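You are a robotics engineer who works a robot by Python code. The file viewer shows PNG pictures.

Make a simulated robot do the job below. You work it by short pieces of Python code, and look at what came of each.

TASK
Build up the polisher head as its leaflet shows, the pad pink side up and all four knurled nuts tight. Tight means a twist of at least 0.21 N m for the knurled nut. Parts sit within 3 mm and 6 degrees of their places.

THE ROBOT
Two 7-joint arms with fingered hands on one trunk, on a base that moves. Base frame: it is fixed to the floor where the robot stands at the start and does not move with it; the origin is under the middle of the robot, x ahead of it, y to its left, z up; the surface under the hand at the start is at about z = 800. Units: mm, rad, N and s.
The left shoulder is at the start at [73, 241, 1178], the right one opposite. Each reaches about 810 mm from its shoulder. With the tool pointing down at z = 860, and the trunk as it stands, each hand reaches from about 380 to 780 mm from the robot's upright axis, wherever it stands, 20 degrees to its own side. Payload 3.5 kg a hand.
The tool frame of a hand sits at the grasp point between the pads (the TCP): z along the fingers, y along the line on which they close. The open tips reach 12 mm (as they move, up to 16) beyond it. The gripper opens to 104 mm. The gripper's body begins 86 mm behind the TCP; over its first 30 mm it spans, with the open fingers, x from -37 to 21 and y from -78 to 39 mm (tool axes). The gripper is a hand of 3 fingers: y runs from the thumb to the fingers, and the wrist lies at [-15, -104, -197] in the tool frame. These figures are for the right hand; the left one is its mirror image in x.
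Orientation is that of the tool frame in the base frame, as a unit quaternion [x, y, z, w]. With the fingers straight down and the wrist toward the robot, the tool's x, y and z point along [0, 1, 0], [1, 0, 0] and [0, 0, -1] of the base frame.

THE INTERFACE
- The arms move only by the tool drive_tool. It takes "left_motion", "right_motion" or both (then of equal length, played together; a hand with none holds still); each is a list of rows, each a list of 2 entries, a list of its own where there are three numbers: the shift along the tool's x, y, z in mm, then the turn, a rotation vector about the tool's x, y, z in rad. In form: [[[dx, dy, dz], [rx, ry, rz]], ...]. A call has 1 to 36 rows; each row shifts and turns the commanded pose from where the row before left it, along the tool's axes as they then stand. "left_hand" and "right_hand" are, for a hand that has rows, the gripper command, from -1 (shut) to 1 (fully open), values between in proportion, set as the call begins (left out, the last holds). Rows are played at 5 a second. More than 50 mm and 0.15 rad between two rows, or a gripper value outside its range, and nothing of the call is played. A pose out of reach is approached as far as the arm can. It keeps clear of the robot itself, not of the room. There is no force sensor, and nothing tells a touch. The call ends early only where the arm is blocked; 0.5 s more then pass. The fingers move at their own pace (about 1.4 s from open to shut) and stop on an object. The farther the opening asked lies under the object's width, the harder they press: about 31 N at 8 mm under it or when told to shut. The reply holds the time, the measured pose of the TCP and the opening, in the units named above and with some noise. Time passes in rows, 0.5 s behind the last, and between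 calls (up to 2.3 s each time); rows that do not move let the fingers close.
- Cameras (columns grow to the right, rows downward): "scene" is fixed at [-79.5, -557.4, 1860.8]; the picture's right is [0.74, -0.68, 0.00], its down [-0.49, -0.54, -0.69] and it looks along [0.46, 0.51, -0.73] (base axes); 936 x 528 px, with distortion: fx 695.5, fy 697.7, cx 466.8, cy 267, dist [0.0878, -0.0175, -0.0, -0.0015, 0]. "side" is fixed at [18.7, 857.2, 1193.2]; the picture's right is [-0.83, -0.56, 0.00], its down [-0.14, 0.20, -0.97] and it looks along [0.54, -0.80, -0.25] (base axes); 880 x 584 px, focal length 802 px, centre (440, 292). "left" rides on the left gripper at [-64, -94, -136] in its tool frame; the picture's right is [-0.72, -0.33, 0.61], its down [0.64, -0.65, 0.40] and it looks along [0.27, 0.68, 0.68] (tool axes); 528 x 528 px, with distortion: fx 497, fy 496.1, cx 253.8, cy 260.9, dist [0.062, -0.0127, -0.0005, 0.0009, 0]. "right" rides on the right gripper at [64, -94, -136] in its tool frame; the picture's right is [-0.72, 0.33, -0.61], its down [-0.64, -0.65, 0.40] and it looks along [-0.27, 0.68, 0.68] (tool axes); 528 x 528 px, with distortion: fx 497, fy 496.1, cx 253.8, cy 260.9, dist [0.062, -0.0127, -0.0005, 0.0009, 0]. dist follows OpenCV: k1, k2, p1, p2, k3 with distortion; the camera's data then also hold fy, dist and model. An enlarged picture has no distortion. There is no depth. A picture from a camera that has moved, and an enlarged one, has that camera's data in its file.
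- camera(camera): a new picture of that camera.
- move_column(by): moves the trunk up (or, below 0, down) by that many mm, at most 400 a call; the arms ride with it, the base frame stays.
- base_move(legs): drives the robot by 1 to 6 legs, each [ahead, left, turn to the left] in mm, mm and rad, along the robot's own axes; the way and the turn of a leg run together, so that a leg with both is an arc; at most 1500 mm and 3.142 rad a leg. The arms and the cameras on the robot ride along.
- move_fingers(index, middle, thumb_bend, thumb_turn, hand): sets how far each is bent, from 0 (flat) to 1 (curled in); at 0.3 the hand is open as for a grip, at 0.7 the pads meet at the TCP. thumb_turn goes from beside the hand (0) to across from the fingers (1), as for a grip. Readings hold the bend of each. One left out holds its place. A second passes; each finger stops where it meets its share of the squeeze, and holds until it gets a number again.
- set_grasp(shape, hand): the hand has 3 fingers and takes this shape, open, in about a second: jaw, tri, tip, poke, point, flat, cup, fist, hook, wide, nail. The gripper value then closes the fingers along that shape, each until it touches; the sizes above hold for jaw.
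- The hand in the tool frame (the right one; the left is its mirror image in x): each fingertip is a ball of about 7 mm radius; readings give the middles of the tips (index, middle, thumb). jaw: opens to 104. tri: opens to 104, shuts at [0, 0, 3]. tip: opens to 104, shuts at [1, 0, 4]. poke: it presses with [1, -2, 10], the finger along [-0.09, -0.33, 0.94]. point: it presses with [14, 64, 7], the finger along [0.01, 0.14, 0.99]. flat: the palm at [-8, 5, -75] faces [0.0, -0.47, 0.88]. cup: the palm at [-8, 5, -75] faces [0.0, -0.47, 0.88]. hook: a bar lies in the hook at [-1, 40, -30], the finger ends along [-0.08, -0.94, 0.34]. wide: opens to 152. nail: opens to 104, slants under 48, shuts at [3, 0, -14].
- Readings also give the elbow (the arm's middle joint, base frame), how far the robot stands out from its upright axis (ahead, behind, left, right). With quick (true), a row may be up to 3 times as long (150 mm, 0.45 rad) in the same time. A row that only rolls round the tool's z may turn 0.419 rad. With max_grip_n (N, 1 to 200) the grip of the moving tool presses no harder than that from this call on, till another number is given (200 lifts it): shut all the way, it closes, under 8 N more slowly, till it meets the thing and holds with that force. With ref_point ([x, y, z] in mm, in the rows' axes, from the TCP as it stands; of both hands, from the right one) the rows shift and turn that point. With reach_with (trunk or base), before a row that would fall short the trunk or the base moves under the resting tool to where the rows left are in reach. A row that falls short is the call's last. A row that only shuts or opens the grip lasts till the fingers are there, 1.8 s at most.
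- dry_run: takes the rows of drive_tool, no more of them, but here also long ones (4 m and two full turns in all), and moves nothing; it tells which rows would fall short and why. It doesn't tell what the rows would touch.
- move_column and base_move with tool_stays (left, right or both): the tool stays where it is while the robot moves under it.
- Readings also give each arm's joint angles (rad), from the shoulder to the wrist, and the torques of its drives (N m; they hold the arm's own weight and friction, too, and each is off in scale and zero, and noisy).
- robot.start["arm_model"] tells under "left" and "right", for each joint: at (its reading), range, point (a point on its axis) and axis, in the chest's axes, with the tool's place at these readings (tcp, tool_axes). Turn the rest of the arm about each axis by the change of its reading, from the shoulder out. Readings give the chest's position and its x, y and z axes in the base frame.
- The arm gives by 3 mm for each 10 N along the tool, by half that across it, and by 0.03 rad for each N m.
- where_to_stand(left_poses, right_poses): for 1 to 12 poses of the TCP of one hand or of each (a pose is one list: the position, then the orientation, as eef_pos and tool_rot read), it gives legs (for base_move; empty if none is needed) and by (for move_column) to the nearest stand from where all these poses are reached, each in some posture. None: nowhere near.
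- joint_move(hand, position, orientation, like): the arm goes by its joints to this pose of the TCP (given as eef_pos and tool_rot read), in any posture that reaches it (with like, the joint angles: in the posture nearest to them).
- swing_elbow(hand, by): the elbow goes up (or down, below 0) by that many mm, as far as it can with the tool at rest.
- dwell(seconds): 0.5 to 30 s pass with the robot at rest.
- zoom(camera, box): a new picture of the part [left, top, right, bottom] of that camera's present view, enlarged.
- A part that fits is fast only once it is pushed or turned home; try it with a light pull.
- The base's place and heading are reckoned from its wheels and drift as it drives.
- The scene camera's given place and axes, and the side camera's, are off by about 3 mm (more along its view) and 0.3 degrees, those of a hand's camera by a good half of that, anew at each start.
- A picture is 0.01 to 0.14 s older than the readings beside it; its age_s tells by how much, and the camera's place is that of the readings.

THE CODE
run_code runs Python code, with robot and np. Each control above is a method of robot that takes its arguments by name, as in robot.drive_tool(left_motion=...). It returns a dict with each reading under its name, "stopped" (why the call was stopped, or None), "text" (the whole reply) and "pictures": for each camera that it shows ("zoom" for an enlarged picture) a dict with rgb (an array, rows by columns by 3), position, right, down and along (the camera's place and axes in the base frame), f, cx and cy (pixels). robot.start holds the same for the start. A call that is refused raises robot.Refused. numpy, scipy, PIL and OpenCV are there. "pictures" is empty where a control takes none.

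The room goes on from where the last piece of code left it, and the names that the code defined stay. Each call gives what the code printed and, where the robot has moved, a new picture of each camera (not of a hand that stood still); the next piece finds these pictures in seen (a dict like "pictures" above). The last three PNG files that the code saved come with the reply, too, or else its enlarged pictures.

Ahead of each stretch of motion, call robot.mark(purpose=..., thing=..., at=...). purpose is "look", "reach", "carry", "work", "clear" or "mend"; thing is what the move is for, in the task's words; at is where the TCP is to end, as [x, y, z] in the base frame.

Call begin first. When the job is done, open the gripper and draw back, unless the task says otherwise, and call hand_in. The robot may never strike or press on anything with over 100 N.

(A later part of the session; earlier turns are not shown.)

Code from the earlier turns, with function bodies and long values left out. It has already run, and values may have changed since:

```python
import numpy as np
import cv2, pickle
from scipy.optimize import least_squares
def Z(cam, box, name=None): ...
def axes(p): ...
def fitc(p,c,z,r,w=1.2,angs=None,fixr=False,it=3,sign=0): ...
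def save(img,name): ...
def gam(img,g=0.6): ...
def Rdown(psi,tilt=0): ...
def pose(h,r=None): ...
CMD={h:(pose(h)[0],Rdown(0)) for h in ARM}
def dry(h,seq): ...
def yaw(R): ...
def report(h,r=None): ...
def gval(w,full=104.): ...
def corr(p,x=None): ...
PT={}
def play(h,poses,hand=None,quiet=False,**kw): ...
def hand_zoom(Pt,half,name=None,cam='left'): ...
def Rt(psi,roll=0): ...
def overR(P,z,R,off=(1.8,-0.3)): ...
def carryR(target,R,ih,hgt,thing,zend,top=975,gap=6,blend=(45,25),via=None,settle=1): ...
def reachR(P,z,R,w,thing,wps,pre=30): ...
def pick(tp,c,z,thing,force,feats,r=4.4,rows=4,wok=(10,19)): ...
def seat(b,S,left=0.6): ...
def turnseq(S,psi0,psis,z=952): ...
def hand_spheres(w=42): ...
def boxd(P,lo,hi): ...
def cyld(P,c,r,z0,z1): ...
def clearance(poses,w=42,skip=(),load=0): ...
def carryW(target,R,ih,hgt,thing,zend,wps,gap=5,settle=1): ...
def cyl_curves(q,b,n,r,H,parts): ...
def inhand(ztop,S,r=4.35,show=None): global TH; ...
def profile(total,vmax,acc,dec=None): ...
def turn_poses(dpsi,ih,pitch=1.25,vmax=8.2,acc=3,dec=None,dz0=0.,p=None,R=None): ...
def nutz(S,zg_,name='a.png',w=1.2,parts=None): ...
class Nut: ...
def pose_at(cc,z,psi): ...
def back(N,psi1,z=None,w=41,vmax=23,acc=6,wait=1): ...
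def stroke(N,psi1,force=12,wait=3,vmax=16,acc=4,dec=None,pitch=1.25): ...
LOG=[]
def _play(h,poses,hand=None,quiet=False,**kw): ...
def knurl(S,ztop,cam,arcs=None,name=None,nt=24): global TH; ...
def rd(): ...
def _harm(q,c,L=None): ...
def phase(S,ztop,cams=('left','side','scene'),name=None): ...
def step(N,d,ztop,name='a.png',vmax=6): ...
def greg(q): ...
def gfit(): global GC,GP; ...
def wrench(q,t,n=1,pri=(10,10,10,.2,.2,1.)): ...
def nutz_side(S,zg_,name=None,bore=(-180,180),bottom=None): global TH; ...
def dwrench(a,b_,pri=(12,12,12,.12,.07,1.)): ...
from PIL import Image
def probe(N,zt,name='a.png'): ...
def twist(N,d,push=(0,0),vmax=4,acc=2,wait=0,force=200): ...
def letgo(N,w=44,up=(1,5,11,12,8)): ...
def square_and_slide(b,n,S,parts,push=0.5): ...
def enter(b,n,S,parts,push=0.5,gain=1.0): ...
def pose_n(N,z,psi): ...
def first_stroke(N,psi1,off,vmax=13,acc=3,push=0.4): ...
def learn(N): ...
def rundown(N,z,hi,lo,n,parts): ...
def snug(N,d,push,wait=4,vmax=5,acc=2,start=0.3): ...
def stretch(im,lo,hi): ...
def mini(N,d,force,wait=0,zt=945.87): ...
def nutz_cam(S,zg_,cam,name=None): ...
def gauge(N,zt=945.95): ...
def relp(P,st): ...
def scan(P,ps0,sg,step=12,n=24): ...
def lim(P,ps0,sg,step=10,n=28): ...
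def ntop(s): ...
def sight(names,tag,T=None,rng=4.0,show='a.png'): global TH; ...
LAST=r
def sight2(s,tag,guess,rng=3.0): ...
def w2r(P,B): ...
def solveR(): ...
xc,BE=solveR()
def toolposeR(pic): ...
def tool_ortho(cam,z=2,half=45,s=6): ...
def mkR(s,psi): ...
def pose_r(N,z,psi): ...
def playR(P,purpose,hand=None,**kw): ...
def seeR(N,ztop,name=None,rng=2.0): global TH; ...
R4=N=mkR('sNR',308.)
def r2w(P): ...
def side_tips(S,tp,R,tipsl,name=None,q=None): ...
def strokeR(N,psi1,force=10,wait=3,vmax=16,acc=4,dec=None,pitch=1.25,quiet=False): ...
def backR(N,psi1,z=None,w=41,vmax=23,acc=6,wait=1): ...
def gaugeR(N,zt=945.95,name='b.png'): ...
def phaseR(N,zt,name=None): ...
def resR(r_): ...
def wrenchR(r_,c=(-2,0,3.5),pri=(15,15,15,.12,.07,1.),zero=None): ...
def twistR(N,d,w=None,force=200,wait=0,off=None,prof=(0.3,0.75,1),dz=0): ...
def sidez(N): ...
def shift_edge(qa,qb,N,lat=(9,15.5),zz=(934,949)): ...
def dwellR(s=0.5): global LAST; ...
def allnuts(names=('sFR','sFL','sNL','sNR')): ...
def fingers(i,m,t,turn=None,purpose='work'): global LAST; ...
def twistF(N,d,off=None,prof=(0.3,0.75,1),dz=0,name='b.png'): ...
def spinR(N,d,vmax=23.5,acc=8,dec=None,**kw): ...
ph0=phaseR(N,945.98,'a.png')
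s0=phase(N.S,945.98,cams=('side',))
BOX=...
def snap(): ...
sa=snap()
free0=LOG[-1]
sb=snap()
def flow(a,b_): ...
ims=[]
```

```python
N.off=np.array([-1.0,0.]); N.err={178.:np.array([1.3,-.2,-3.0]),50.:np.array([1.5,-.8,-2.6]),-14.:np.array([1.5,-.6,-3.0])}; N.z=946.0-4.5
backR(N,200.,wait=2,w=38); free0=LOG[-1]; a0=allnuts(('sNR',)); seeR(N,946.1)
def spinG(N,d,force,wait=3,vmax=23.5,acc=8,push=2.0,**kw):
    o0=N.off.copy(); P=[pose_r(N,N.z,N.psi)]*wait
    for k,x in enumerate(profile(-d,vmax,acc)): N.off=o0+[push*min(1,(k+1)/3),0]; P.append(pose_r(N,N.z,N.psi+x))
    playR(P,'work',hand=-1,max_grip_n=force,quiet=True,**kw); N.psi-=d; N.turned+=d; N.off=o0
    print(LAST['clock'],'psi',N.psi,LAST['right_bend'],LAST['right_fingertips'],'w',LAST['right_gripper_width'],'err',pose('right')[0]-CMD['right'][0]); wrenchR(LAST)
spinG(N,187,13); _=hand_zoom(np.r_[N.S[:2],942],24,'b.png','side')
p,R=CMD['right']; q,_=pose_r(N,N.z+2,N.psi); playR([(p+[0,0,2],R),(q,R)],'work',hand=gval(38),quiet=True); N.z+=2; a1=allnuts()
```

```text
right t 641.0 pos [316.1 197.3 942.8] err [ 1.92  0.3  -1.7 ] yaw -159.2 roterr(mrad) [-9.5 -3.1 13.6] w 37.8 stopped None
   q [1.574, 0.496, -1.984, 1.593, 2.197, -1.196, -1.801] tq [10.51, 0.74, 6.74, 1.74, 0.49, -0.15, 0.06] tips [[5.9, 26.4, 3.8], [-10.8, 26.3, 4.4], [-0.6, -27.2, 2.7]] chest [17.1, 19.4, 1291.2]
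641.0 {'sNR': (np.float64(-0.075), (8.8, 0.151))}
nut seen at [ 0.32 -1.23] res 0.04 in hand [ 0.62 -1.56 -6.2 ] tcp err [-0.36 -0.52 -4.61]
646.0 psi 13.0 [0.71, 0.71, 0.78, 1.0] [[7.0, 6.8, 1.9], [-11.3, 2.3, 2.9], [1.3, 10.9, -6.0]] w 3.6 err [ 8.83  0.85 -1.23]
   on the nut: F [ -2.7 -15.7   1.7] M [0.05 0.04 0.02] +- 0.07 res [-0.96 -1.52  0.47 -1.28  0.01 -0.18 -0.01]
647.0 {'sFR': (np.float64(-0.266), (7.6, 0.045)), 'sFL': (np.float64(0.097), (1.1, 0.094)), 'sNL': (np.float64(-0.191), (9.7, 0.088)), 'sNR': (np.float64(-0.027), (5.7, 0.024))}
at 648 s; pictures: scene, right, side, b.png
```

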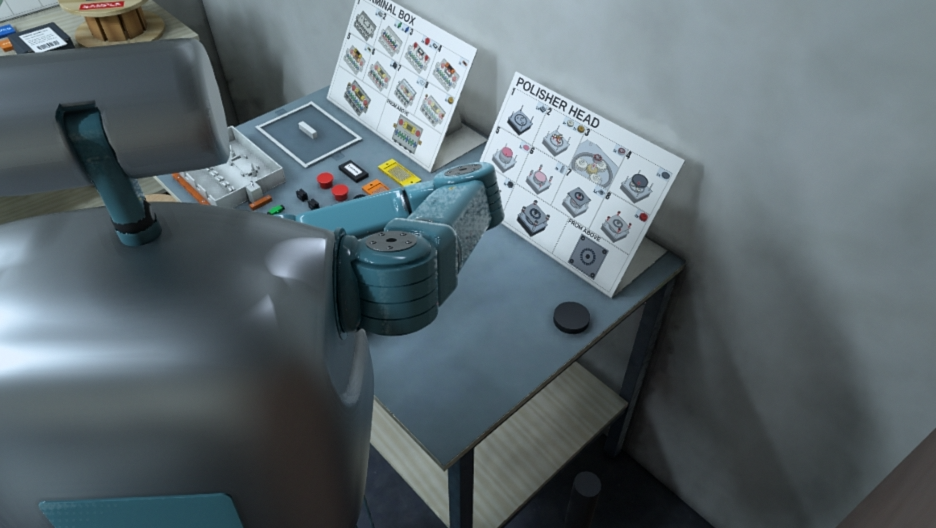

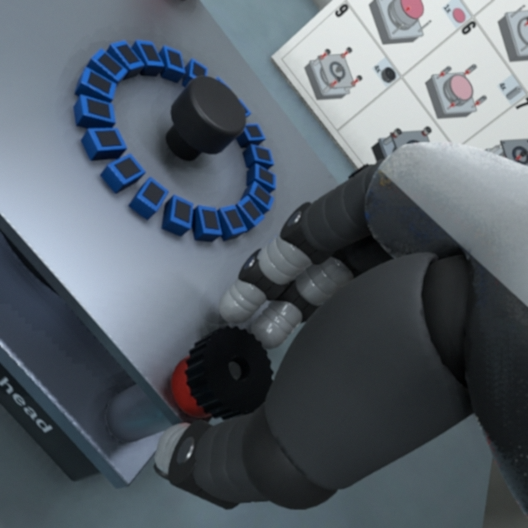

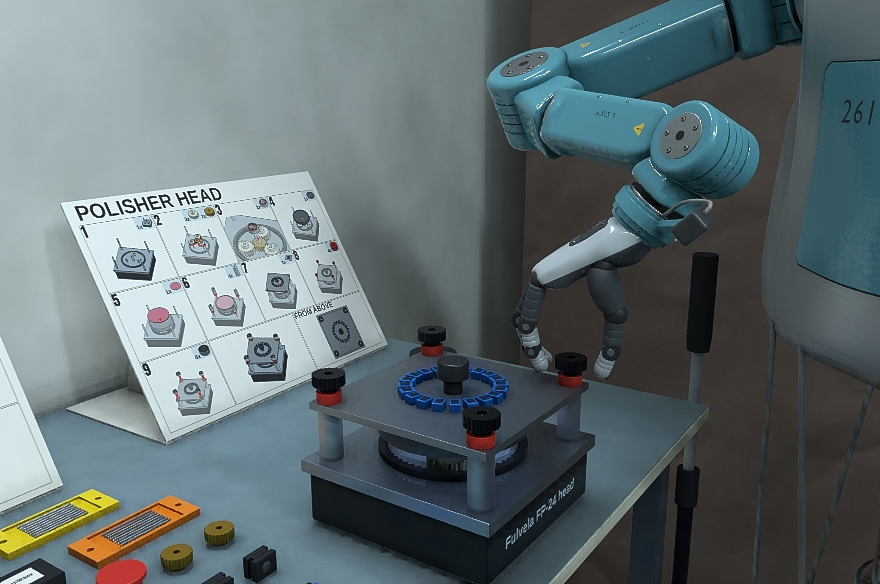

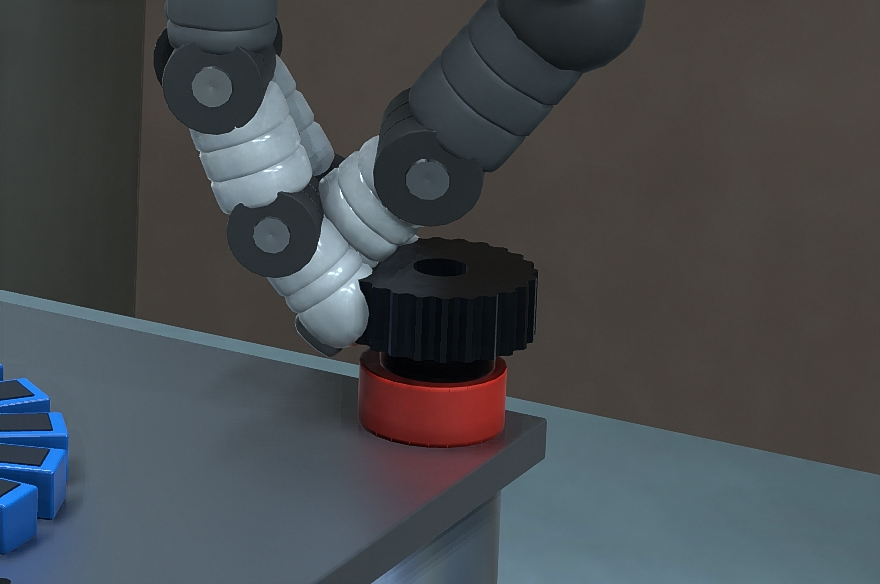

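```python
def nutxy(s,zt,rng=2.5):
    q=corr(hand_zoom(np.r_[PT[s][:2],zt-8],22,None,'side')); c=np.r_[PT[s][:2],zt]; best=None
    A=axes(q); rg=np.r_[A[0][:2],0]/np.linalg.norm(A[0][:2]); al=np.array([-rg[1],rg[0],0])
    for a in np.arange(-rng,rng+.1,1.25):
        for b_ in np.arange(-rng,rng+.1,1.25):
            cc,rr,res=fitc(q,c+a*rg+b_*al,zt,4.35,w=1.0,fixr=True,it=3)
            if best is None or res<best[1]: best=(cc,res)
    return best
ZT0={'sFR':946.2-.172,'sFL':946.2-.182,'sNL':946.2-.062,'sNR':946.2-.076}; LAT0={'sFR':(.07,.05),'sFL':(.03,.03),'sNL':(.09,.05),'sNR':(.14,.06)}
for s in ZT0:
    cc,res=nutxy(s,ZT0[s]); print(s,(cc[:2]-PT[s][:2]-LAT0[s]).round(2),round(res,2),phase(np.r_[cc[:2]-[0,.05],0],ZT0[s],cams=('side',)))
sc=snap()
ims=[np.dstack([gam(sb[k]['rgb'],.6).mean(2),gam(sc[k]['rgb'],.6).mean(2),gam(sc[k]['rgb'],.6).mean(2)]).astype('u1') for k in ('baseN','baseF','NR','NL')]
save(np.vstack([np.hstack([cv2.resize(i,(600,398)) for i in ims[:2]]),np.hstack([cv2.resize(i,(600,398)) for i in ims[2:]])]),'a.png'); report('right')
```

```text
sFR [-1.22 -0.94] 0.06 {'side': (0.3, 0.184)}
sFL [ 0.17 -0.91] 0.04 {'side': (0.5, 0.172)}
sNL [0.21 0.5 ] 0.03 {'side': (10.2, 0.18)}
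sNR [-0.98 -0.4 ] 0.05 {'side': (5.5, 0.177)}
right t 647.0 pos [330.5 200.3 945. ] err [17.08  0.9  -1.33] yaw 12.3 roterr(mrad) [ -0.6 -20.  -11.5] w 28.4 stopped None
   q [1.274, 0.417, -1.796, 2.164, 0.646, -1.977, 2.388] tq [2.25, -7.39, 7.09, 15.05, 3.59, 4.9, -0.23] tips [[5.9, 25.8, 4.0], [-11.6, 26.4, 4.4], [-0.2, 3.5, -4.8]] chest [20.1, 18.8, 1292.0]
at 648 s; pictures: a.png
```

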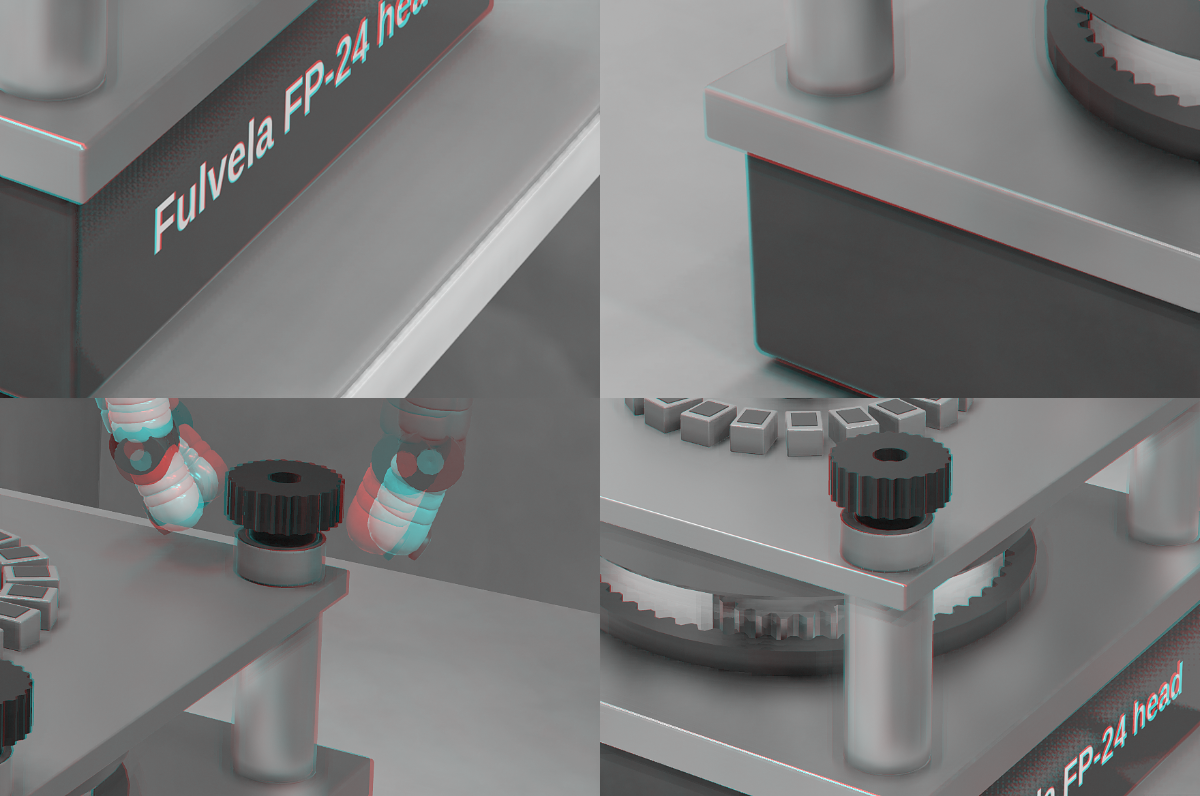

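```python
old=np.array(Image.open('b.png').convert('RGB')); qq=dict(hand_zoom(np.r_[N.S[:2],942],24,None,'side')); qq['rgb']=old; qq=corr(qq)
best=None
for a in (-.8,0,.8):
    for b_ in (-1,0,1):
        cc,rr,res=fitc(qq,np.r_[N.S[:2]+[a,b_],946.1],946.1,4.35,w=1.0,fixr=True)
        if best is None or res<best[1]: best=(cc,res)
cc=best[0]; z=_harm(qq,cc); print('before release',(cc[:2]-N.S[:2]-LAT0['sNR']).round(2),round(best[1],2),'phase',np.degrees(np.angle(z))/24%15,abs(z))
# rigid update
obs={s:nutxy(s,ZT0[s])[0][:2]-LAT0[s] for s in ('sFR','sFL','sNL')}; C0=np.array([399.,272.2])
def rig(x,P): c,s_=np.cos(x[2]),np.sin(x[2]); d=np.array(P[:2])-C0; return C0+x[:2]+[c*d[0]-s_*d[1],s_*d[0]+c*d[1]]
sol=least_squares(lambda x:np.concatenate([rig(x,PT[s])-obs[s] for s in obs]),np.zeros(3)); print(sol.x,np.degrees(sol.x[2]),sol.fun.round(2))
PT_OLD={k:v.copy() for k,v in PT.items()}
for s in ('sFR','sFL','sNL','sNR'): PT[s]=np.r_[rig(sol.x,PT_OLD[s]),PT_OLD[s][2]]
ROT=np.degrees(sol.x[2]); N.S=PT['sNR']; N.Sr=w2r(ntop('sNR'),BE)[:2]; allnuts(); r=dwellR(.5); report('right'); seeR(N,946.4,rng=3)
```

```text
before release [-0.2  0.1] 0.08 phase 4.960405844632214 0.10606760464316574
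[-0.51 -0.21 -0.01] -0.5043313898869869 [-0.    0.04  0.01 -0.04 -0.01 -0.  ]
647.0 {'sFR': (np.float64(-0.165), (0.2, 0.18)), 'sFL': (np.float64(-0.189), (0.5, 0.175)), 'sNL': (np.float64(-0.056), (10.1, 0.178)), 'sNR': (np.float64(0.311), (5.4, 0.157))}
right t 648.6 pos [316.2 198.9 945.2] err [ 2.78 -0.5  -1.13] yaw 13.4 roterr(mrad) [-5.  -6.3  6.9] w 36.0 stopped None
   q [1.267, 0.398, -1.792, 2.171, 0.654, -1.979, 2.389] tq [8.3, 0.79, 6.43, 3.75, -0.69, -0.35, 0.02] tips [[5.9, 25.8, 4.0], [-11.6, 26.4, 4.4], [-0.4, -27.4, 3.9]] chest [15.2, 18.4, 1292.3]
nut seen at [-0.39 -0.96] res 0.06 in hand [-1.31 -1.08 -4.19] tcp err [ 0.88 -0.63 -4.13]
at 649 s; pictures: scene, right, side, 2531_zoom.png, 2533_zoom.png, 2536_zoom.png
```

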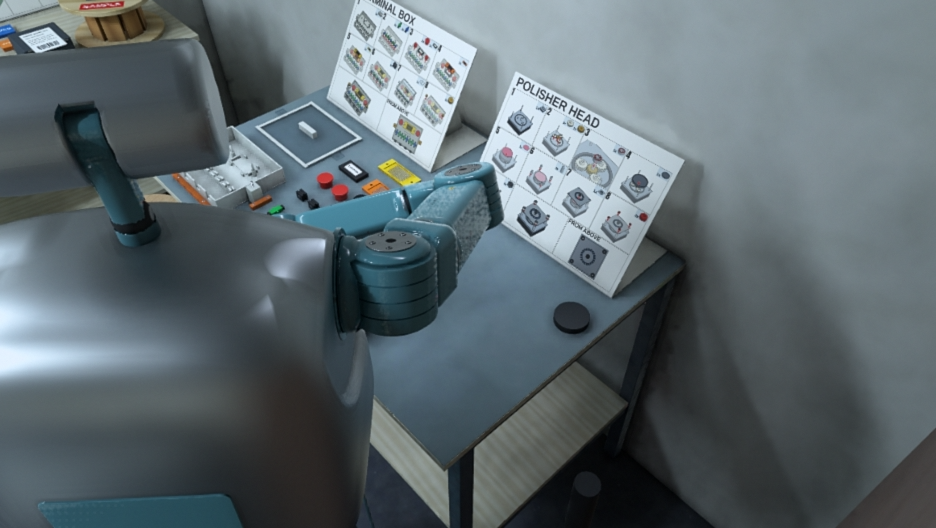

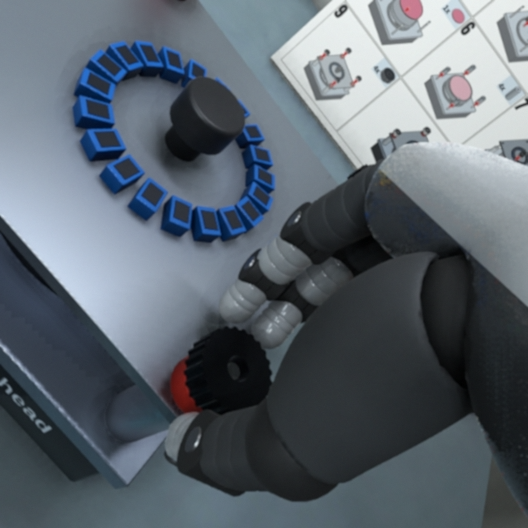

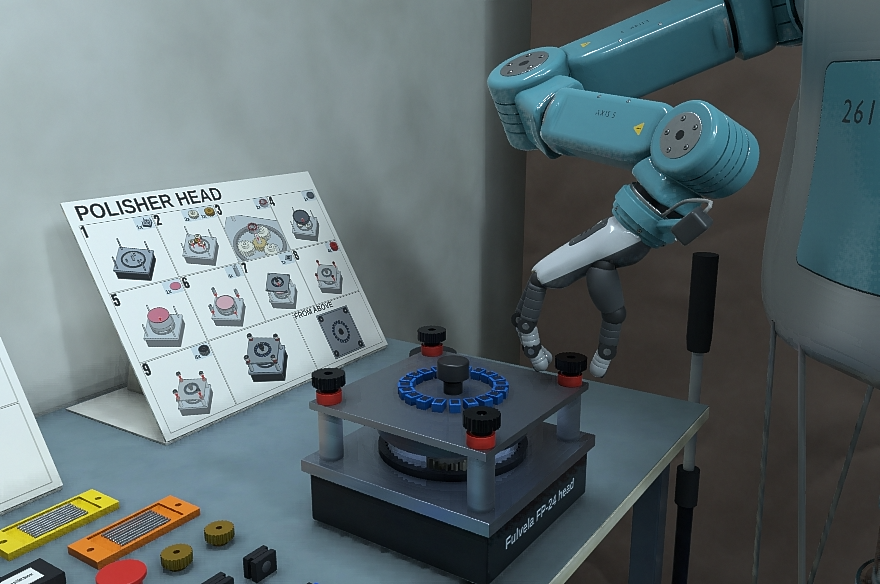

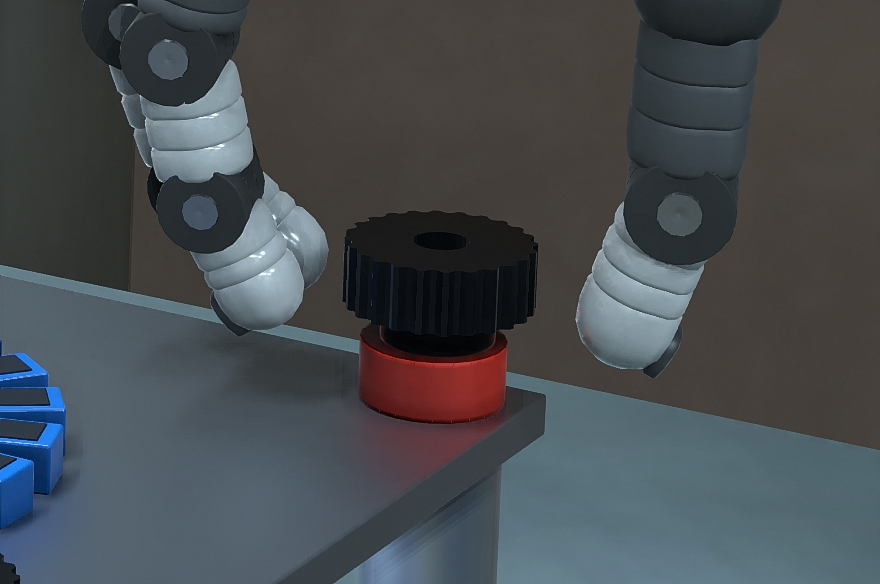

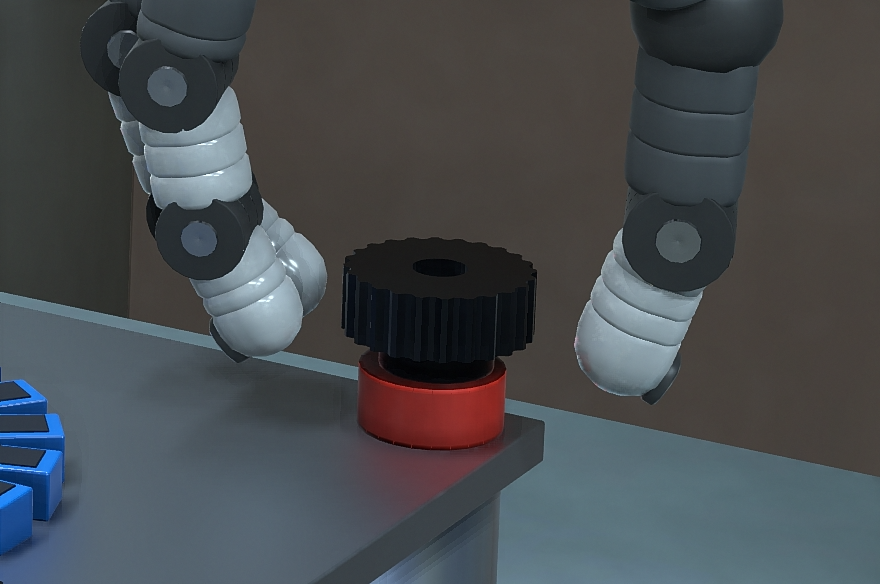

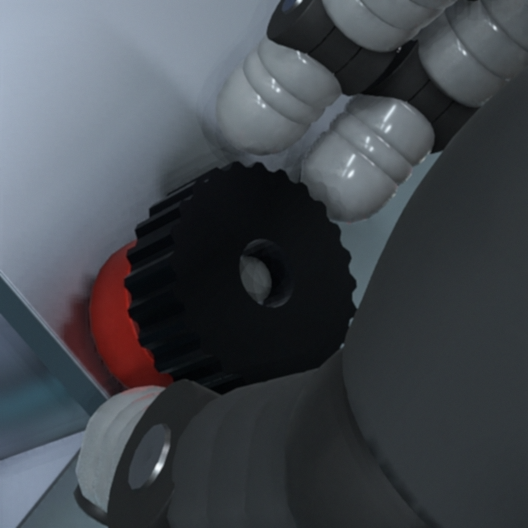

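```python
N.off=np.array([-1.3,0.]); N.err={250.:np.array([1.0,.2,-2.6]),178.:np.array([1.2,-.2,-3.0]),50.:np.array([1.6,-.7,-2.6]),-14.:np.array([1.7,-.5,-2.8])}; N.z=946.3-3.8
backR(N,265.,wait=1,w=40); playR([CMD['right']],'work',max_grip_n=15,quiet=True) if False else None
free0=LOG[-1]; ih,e,dn=seeR(N,946.5); print(LAST['right_eef_pos'])
def gripcap(n,i=.69,m=.69,t=.67):
    global LAST
    fingers(i,m,t)
```

```text
right t 651.4 pos [312.7 197.8 943.1] err [-1.52 -0.11 -2.  ] yaw 130.1 roterr(mrad) [    2.2    -7.8 -2353.9] w 37.1 stopped None
   q [1.96, 0.578, -2.562, 2.08, 1.218, -0.099, 0.206] tq [8.42, -0.31, 5.66, 1.25, -0.21, 0.59, 0.07] tips [[6.4, 27.0, 4.1], [-11.4, 26.5, 4.2], [-0.5, -27.4, 3.6]] chest [15.3, 18.3, 1292.4]
nut seen at [-0.05 -0.11] res 0.1 in hand [-0.82  0.25 -3.34] tcp err [-0.8  -0.53 -1.94]
[312.7, 197.8, 943.1]
at 651 s; pictures: scene, right, side, 2541_zoom.png
```

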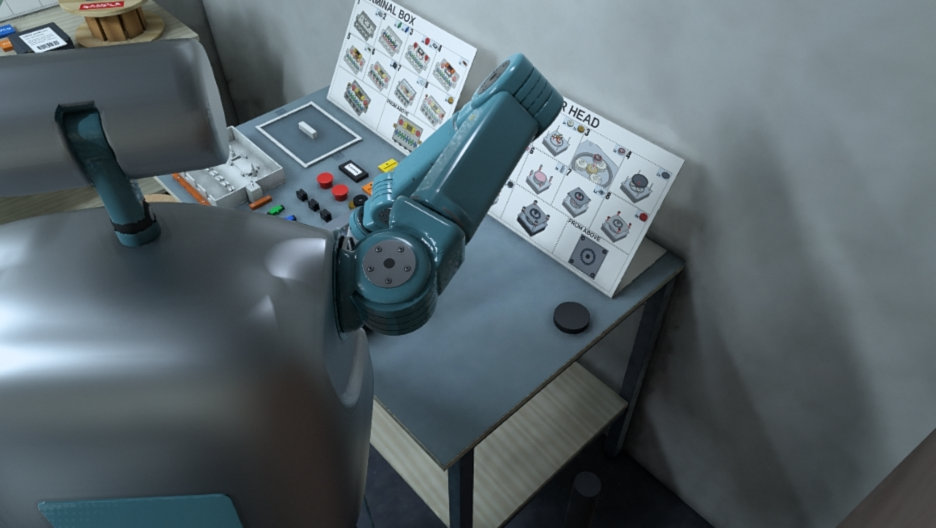

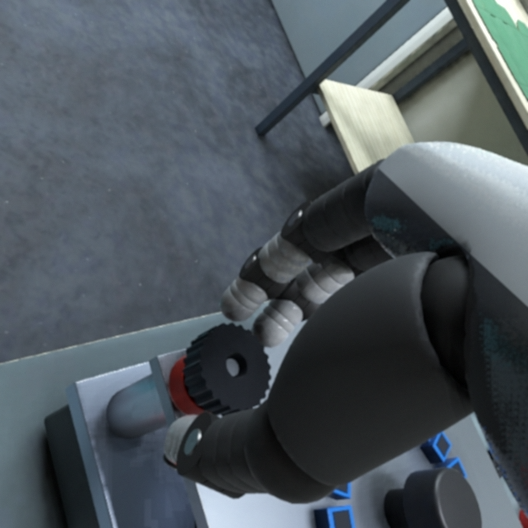

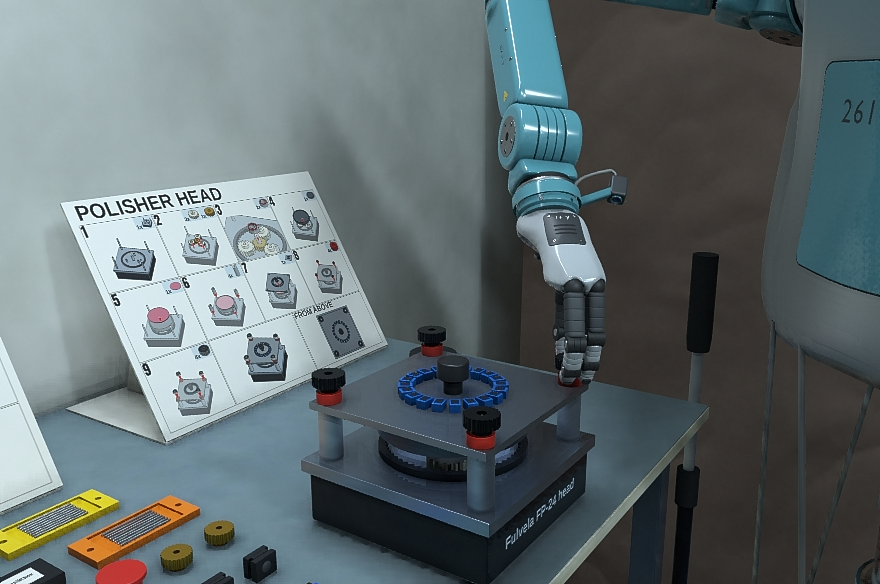

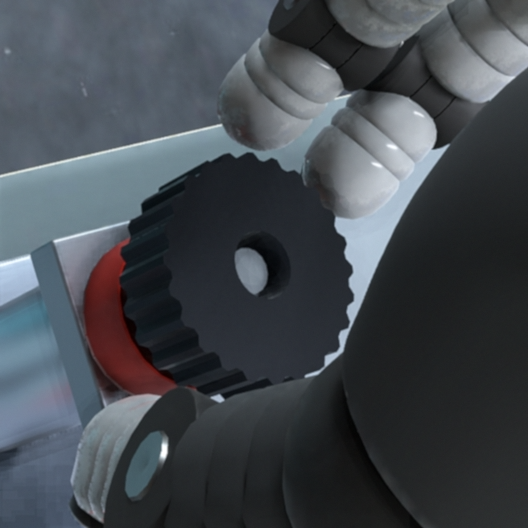

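```python
print([l for l in LAST['text'].split('\n') if 'short' in l or 'note' in l or 'row' in l]); print({k:v for k,v in LAST.items() if 'short' in k or 'allow' in k})
pm,Rm=pose('right'); print(yaw(Rm)); N.psi=130.; CMD['right']=(pose_r(N,N.z,130.)[0],Rdown(130.)); print(CMD['right'][0],pm)
for d,v in ((135,12),(135,8),(-140,20)):
    print(d,dry('right',[pose_r(N,N.z,130+x) for x in profile(d,v,6)])['text'][:330])
```

```text
['right hand out of reach, approached as far as the arm can: row 8 (row 8: joint 3 at its end (1 is at the shoulder); short by 0.0 mm and 0.157 rad)']
{"right joints allow a turn about the tool's z of": [2.618, 0.0]}
130.1327318841759
[311.57 197.78 945.35] [312.7 197.8 943.1]
135 every row is in reach
right fingertips at the last pose, as now bent (base frame): [[320.0, 170.0, 939.0], [303.0, 171.0, 939.0], [319.0, 225.0, 939.0]]
135 every row is in reach
right fingertips at the last pose, as now bent (base frame): [[320.0, 170.0, 940.0], [303.0, 172.0, 940.0], [319.0, 226.0, 939.0]]
-140 every row is in reach
right fingertips at the last pose, as now bent (base frame): [[342.0, 201.0, 940.0], [339.0, 184.0, 940.0], [287.0, 204.0, 939.0]]
at 651 s; pictures: scene, side
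```

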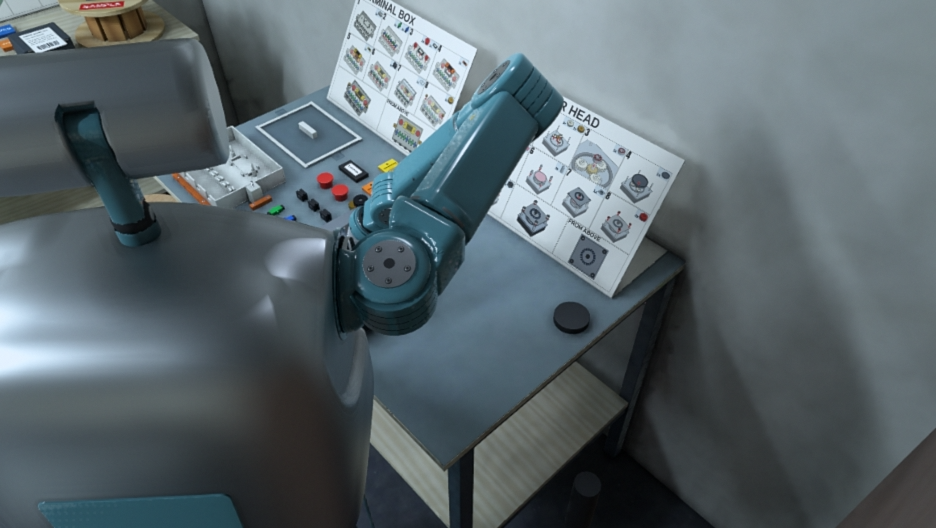

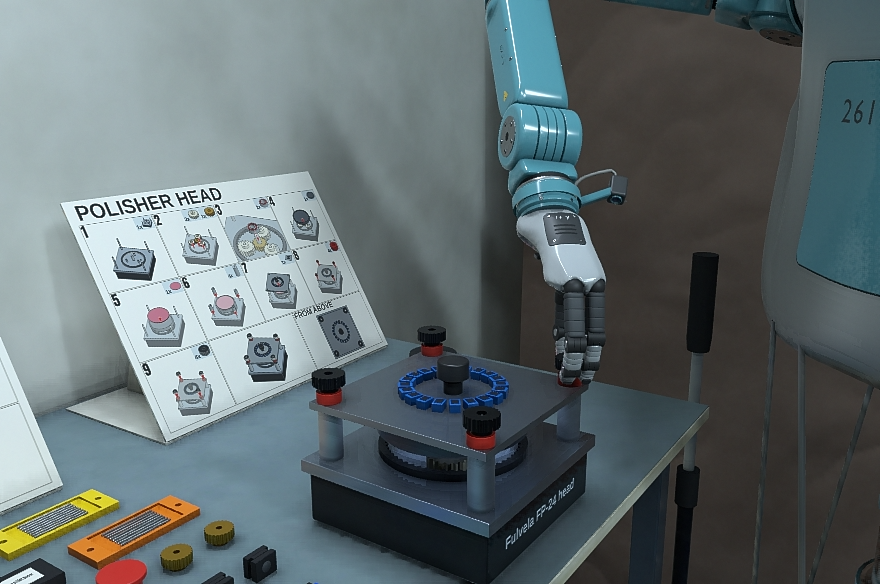

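```python
def playR(P,purpose,hand=None,**kw):
    d=dry('right',P)['text']
    if 'short' in d: print(d); raise RuntimeError('short')
    robot.mark(purpose=purpose,thing='knurled nut',at=r2w(P[-1][0]).tolist()); r=play('right',P,hand,**kw)
    if 'out of reach' in r['text']: print([l for l in r['text'].split('\n') if 'out of reach' in l]); raise RuntimeError('fell short')
    return r
playR([pose_r(N,N.z,130+x) for x in profile(135,14,4)],'work',max_grip_n=15); N.psi=265.; free0=LOG[-1]; ih,e,dn=seeR(N,946.5); allnuts(('sNR',))
print(dry('right',[pose_r(N,N.z,265+x) for x in profile(-250,20,8)])['text'][:300])
```

```text
right t 655.2 pos [316.2 197.4 942.8] err [ 1.98 -0.51 -2.3 ] yaw -94.9 roterr(mrad) [-4.2 -3.8  1.2] w 37.1 stopped None
   q [1.6, 0.185, -2.039, 1.503, 1.965, -1.616, -2.525] tq [10.1, 0.45, 6.48, 1.1, 0.18, -0.41, 0.0] tips [[6.4, 27.0, 4.1], [-11.4, 26.5, 4.2], [-0.5, -27.4, 3.6]] chest [16.7, 17.8, 1292.6]
nut seen at [ 1.23 -0.6 ] res 0.06 in hand [-1.57 -0.49 -5.07] tcp err [ 2.47 -0.92 -3.67]
655.2 {'sNR': (np.float64(0.309), (5.6, 0.088))}
every row is in reach
right fingertips at the last pose, as now bent (base frame): [[339.0, 213.0, 939.0], [343.0, 196.0, 939.0], [287.0, 193.0, 939.0]]
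at 655 s; pictures: scene, right, side, 2550_zoom.png, 2552_zoom.png, 2554_zoom.png
```

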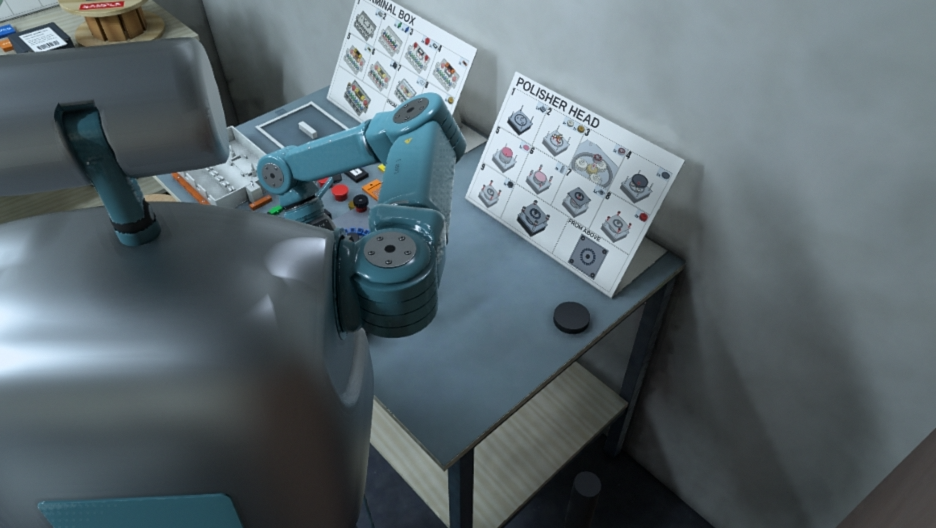

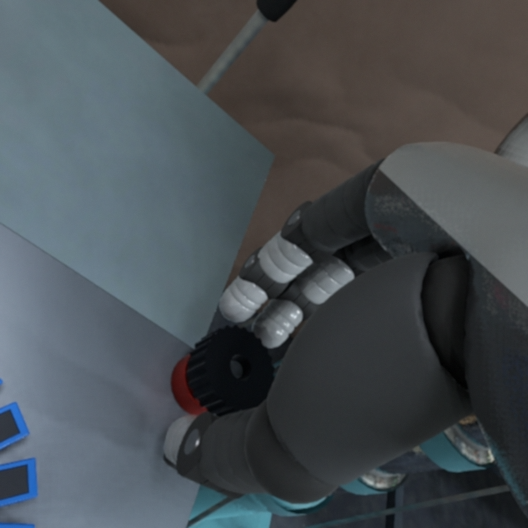

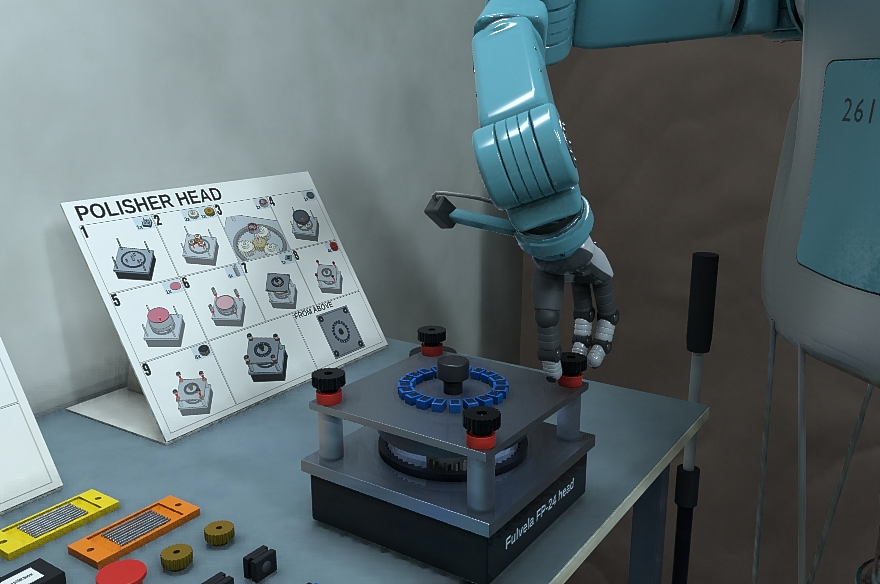

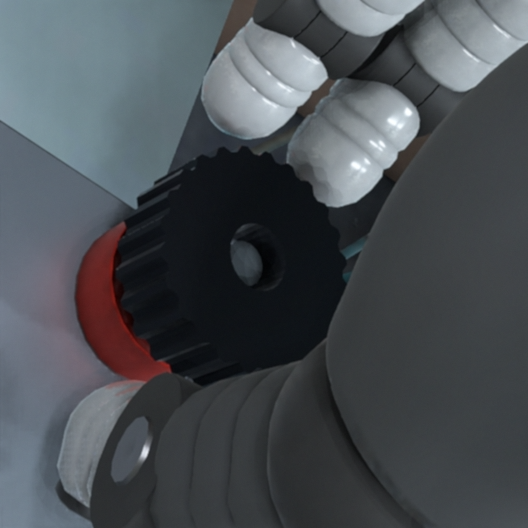

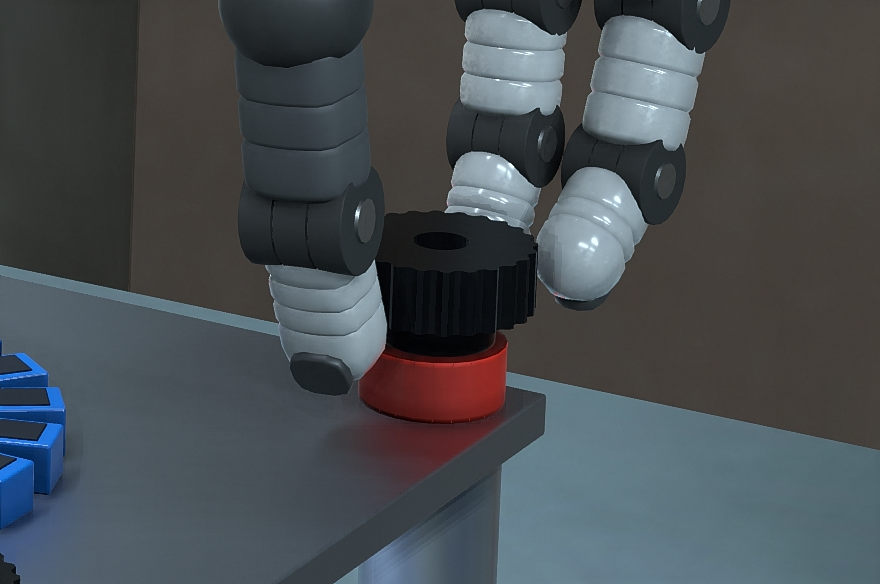

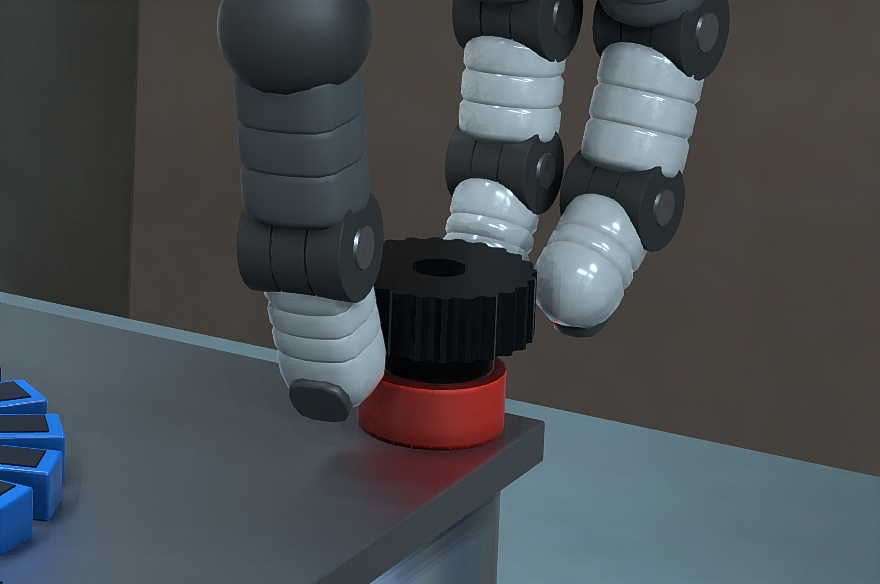

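```python
fingers(.69,.69,.67); allnuts(('sFL','sNL')); assert LAST['right_gripper_width']>14
spinR(N,250,vmax=20,acc=8); print('err',pose('right')[0]-CMD['right'][0]); allnuts(); seeR(N,946.0,rng=3); _=hand_zoom(np.r_[N.S[:2],942],24,'b.png','side')
```

```text
656.5 [0.58, 0.6, 0.67, 1.0] [[7.6, 19.0, 7.1], [-12.5, 16.5, 6.1], [0.2, -17.4, 5.1]] w 22.4 err [ 3.4  0.7 -2.1]
656.5 {'sFL': (np.float64(-0.19), (0.5, 0.174)), 'sNL': (np.float64(-0.059), (10.0, 0.183))}
660.8 psi 15.0 [0.62, 0.63, 0.66, 1.0] [[6.9, 8.8, 6.0], [-11.5, 13.4, 5.8], [3.9, -13.0, 3.7]] w 7.7
   on the nut: F [-6.5 -0.8  6. ] M [-0.07  0.01  0.02] +- 0.06 res [-0.82  0.55  1.13 -0.24  0.04  0.01 -0.01]
err [ 0.87  3.03 -2.01]
660.8 {'sFR': (np.float64(-0.266), (0.5, 0.176)), 'sFL': (np.float64(-0.272), (1.2, 0.17)), 'sNL': (np.float64(-0.13), (10.1, 0.182)), 'sNR': (np.float64(-0.143), (0.8, 0.023))}
nut seen at [ 0.22 -1.31] res 0.16 in hand [-6.28  0.8  -0.85] tcp err [-0.17  2.72 -0.02]
at 663 s; pictures: scene, right, side, b.png
```

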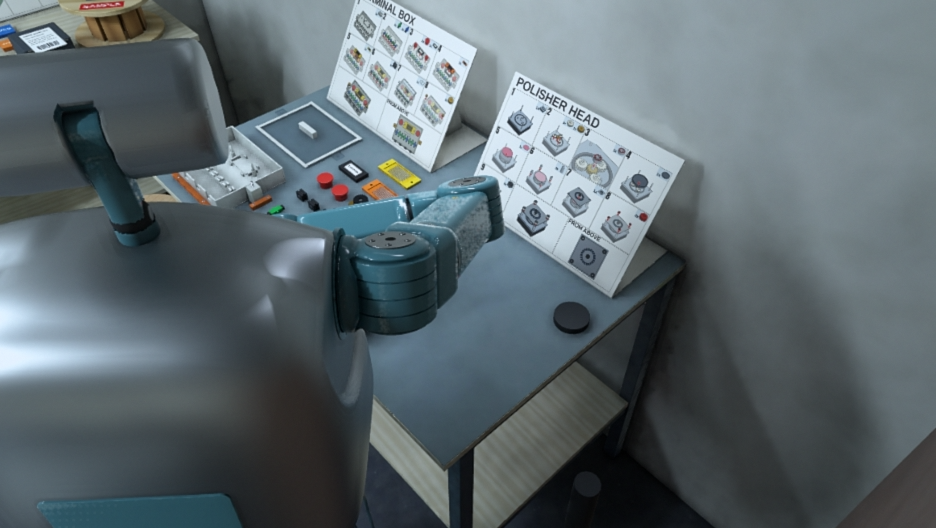

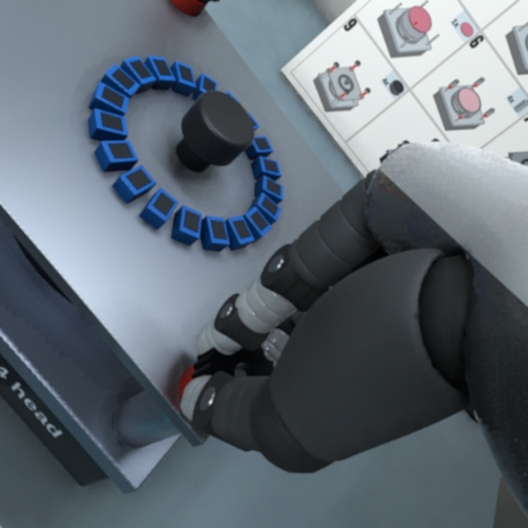

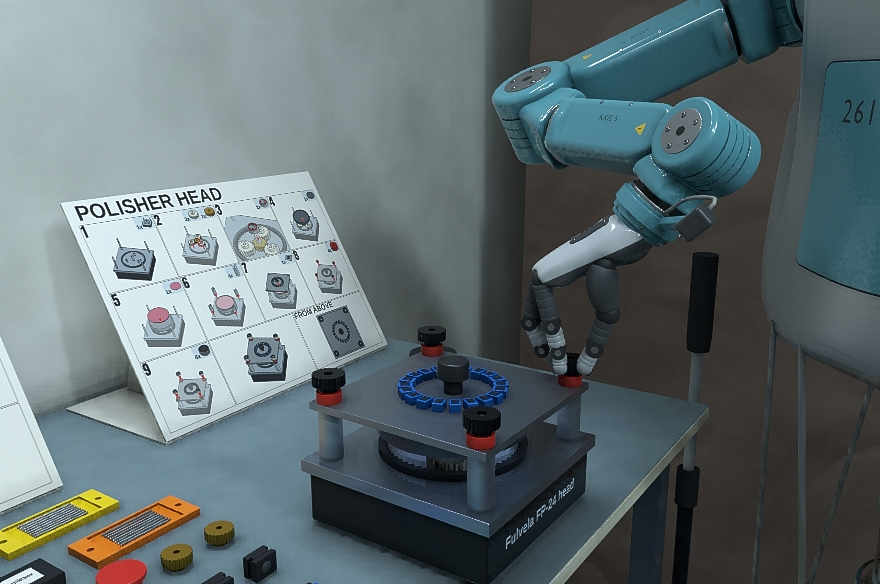

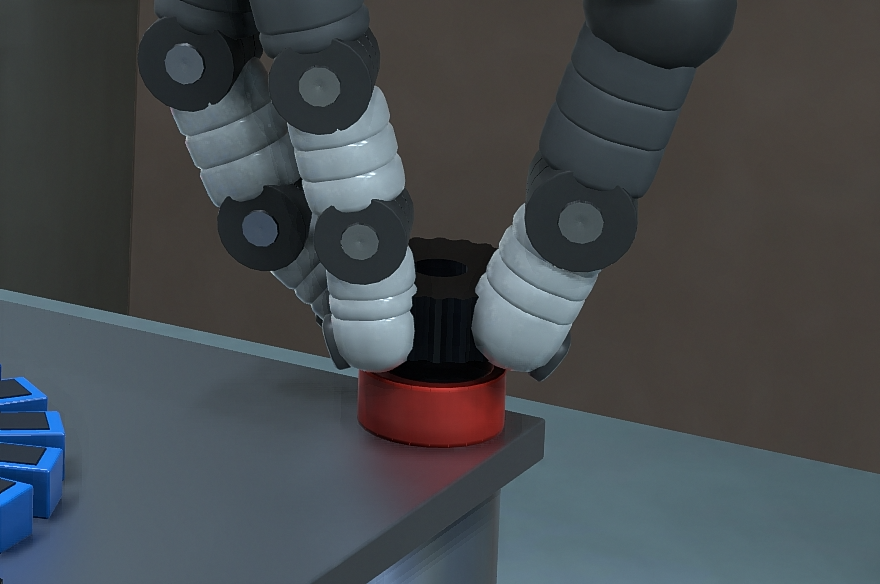

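```python
p,R=CMD['right']; N.off=np.array([-2.5,1.7]); N.err={178.:np.array([1.2,-.2,-2.6]),50.:np.array([1.7,-.7,-2.4]),-14.:np.array([1.7,-.5,-2.6])}
P=[(p,R),(p+[0,0,1],R),(p+[0,0,7],Rdown(17))]+[pose_r(N,z_,ps) for z_,ps in ((958,24),(963,32),(965,40))]+[pose_r(N,965,40+x) for x in profile(40,14,7)]
playR(P,'mend',hand=gval(38),max_grip_n=200,quiet=True); N.psi=80.; N.z=965.; a0=allnuts(); ih,e,dn=seeR(N,946.1,rng=3)
fingers(.70,.70,.70); free0=LOG[-1]; _=hand_zoom(np.r_[N.S[:2],950],26,'b.png','side')
```

```text
667.3 {'sFR': (np.float64(-0.178), (0.9, 0.171)), 'sFL': (np.float64(-0.184), (1.5, 0.173)), 'sNL': (np.float64(-0.071), (10.3, 0.183)), 'sNR': (np.float64(-0.066), (1.5, 0.114))}
nut seen at [-0.74  0.11] res 0.09 in hand [-3.24  1.12 18.11] tcp err [ 0.05  0.26 -3.26]
668.2 [0.7, 0.7, 0.72, 1.0] [[6.0, 7.4, 3.9], [-10.3, 7.8, 3.4], [0.7, -7.5, 3.9]] w 1.8 err [ 1.5 -0.8 -2. ]
at 668 s; pictures: scene, right, side, b.png
```

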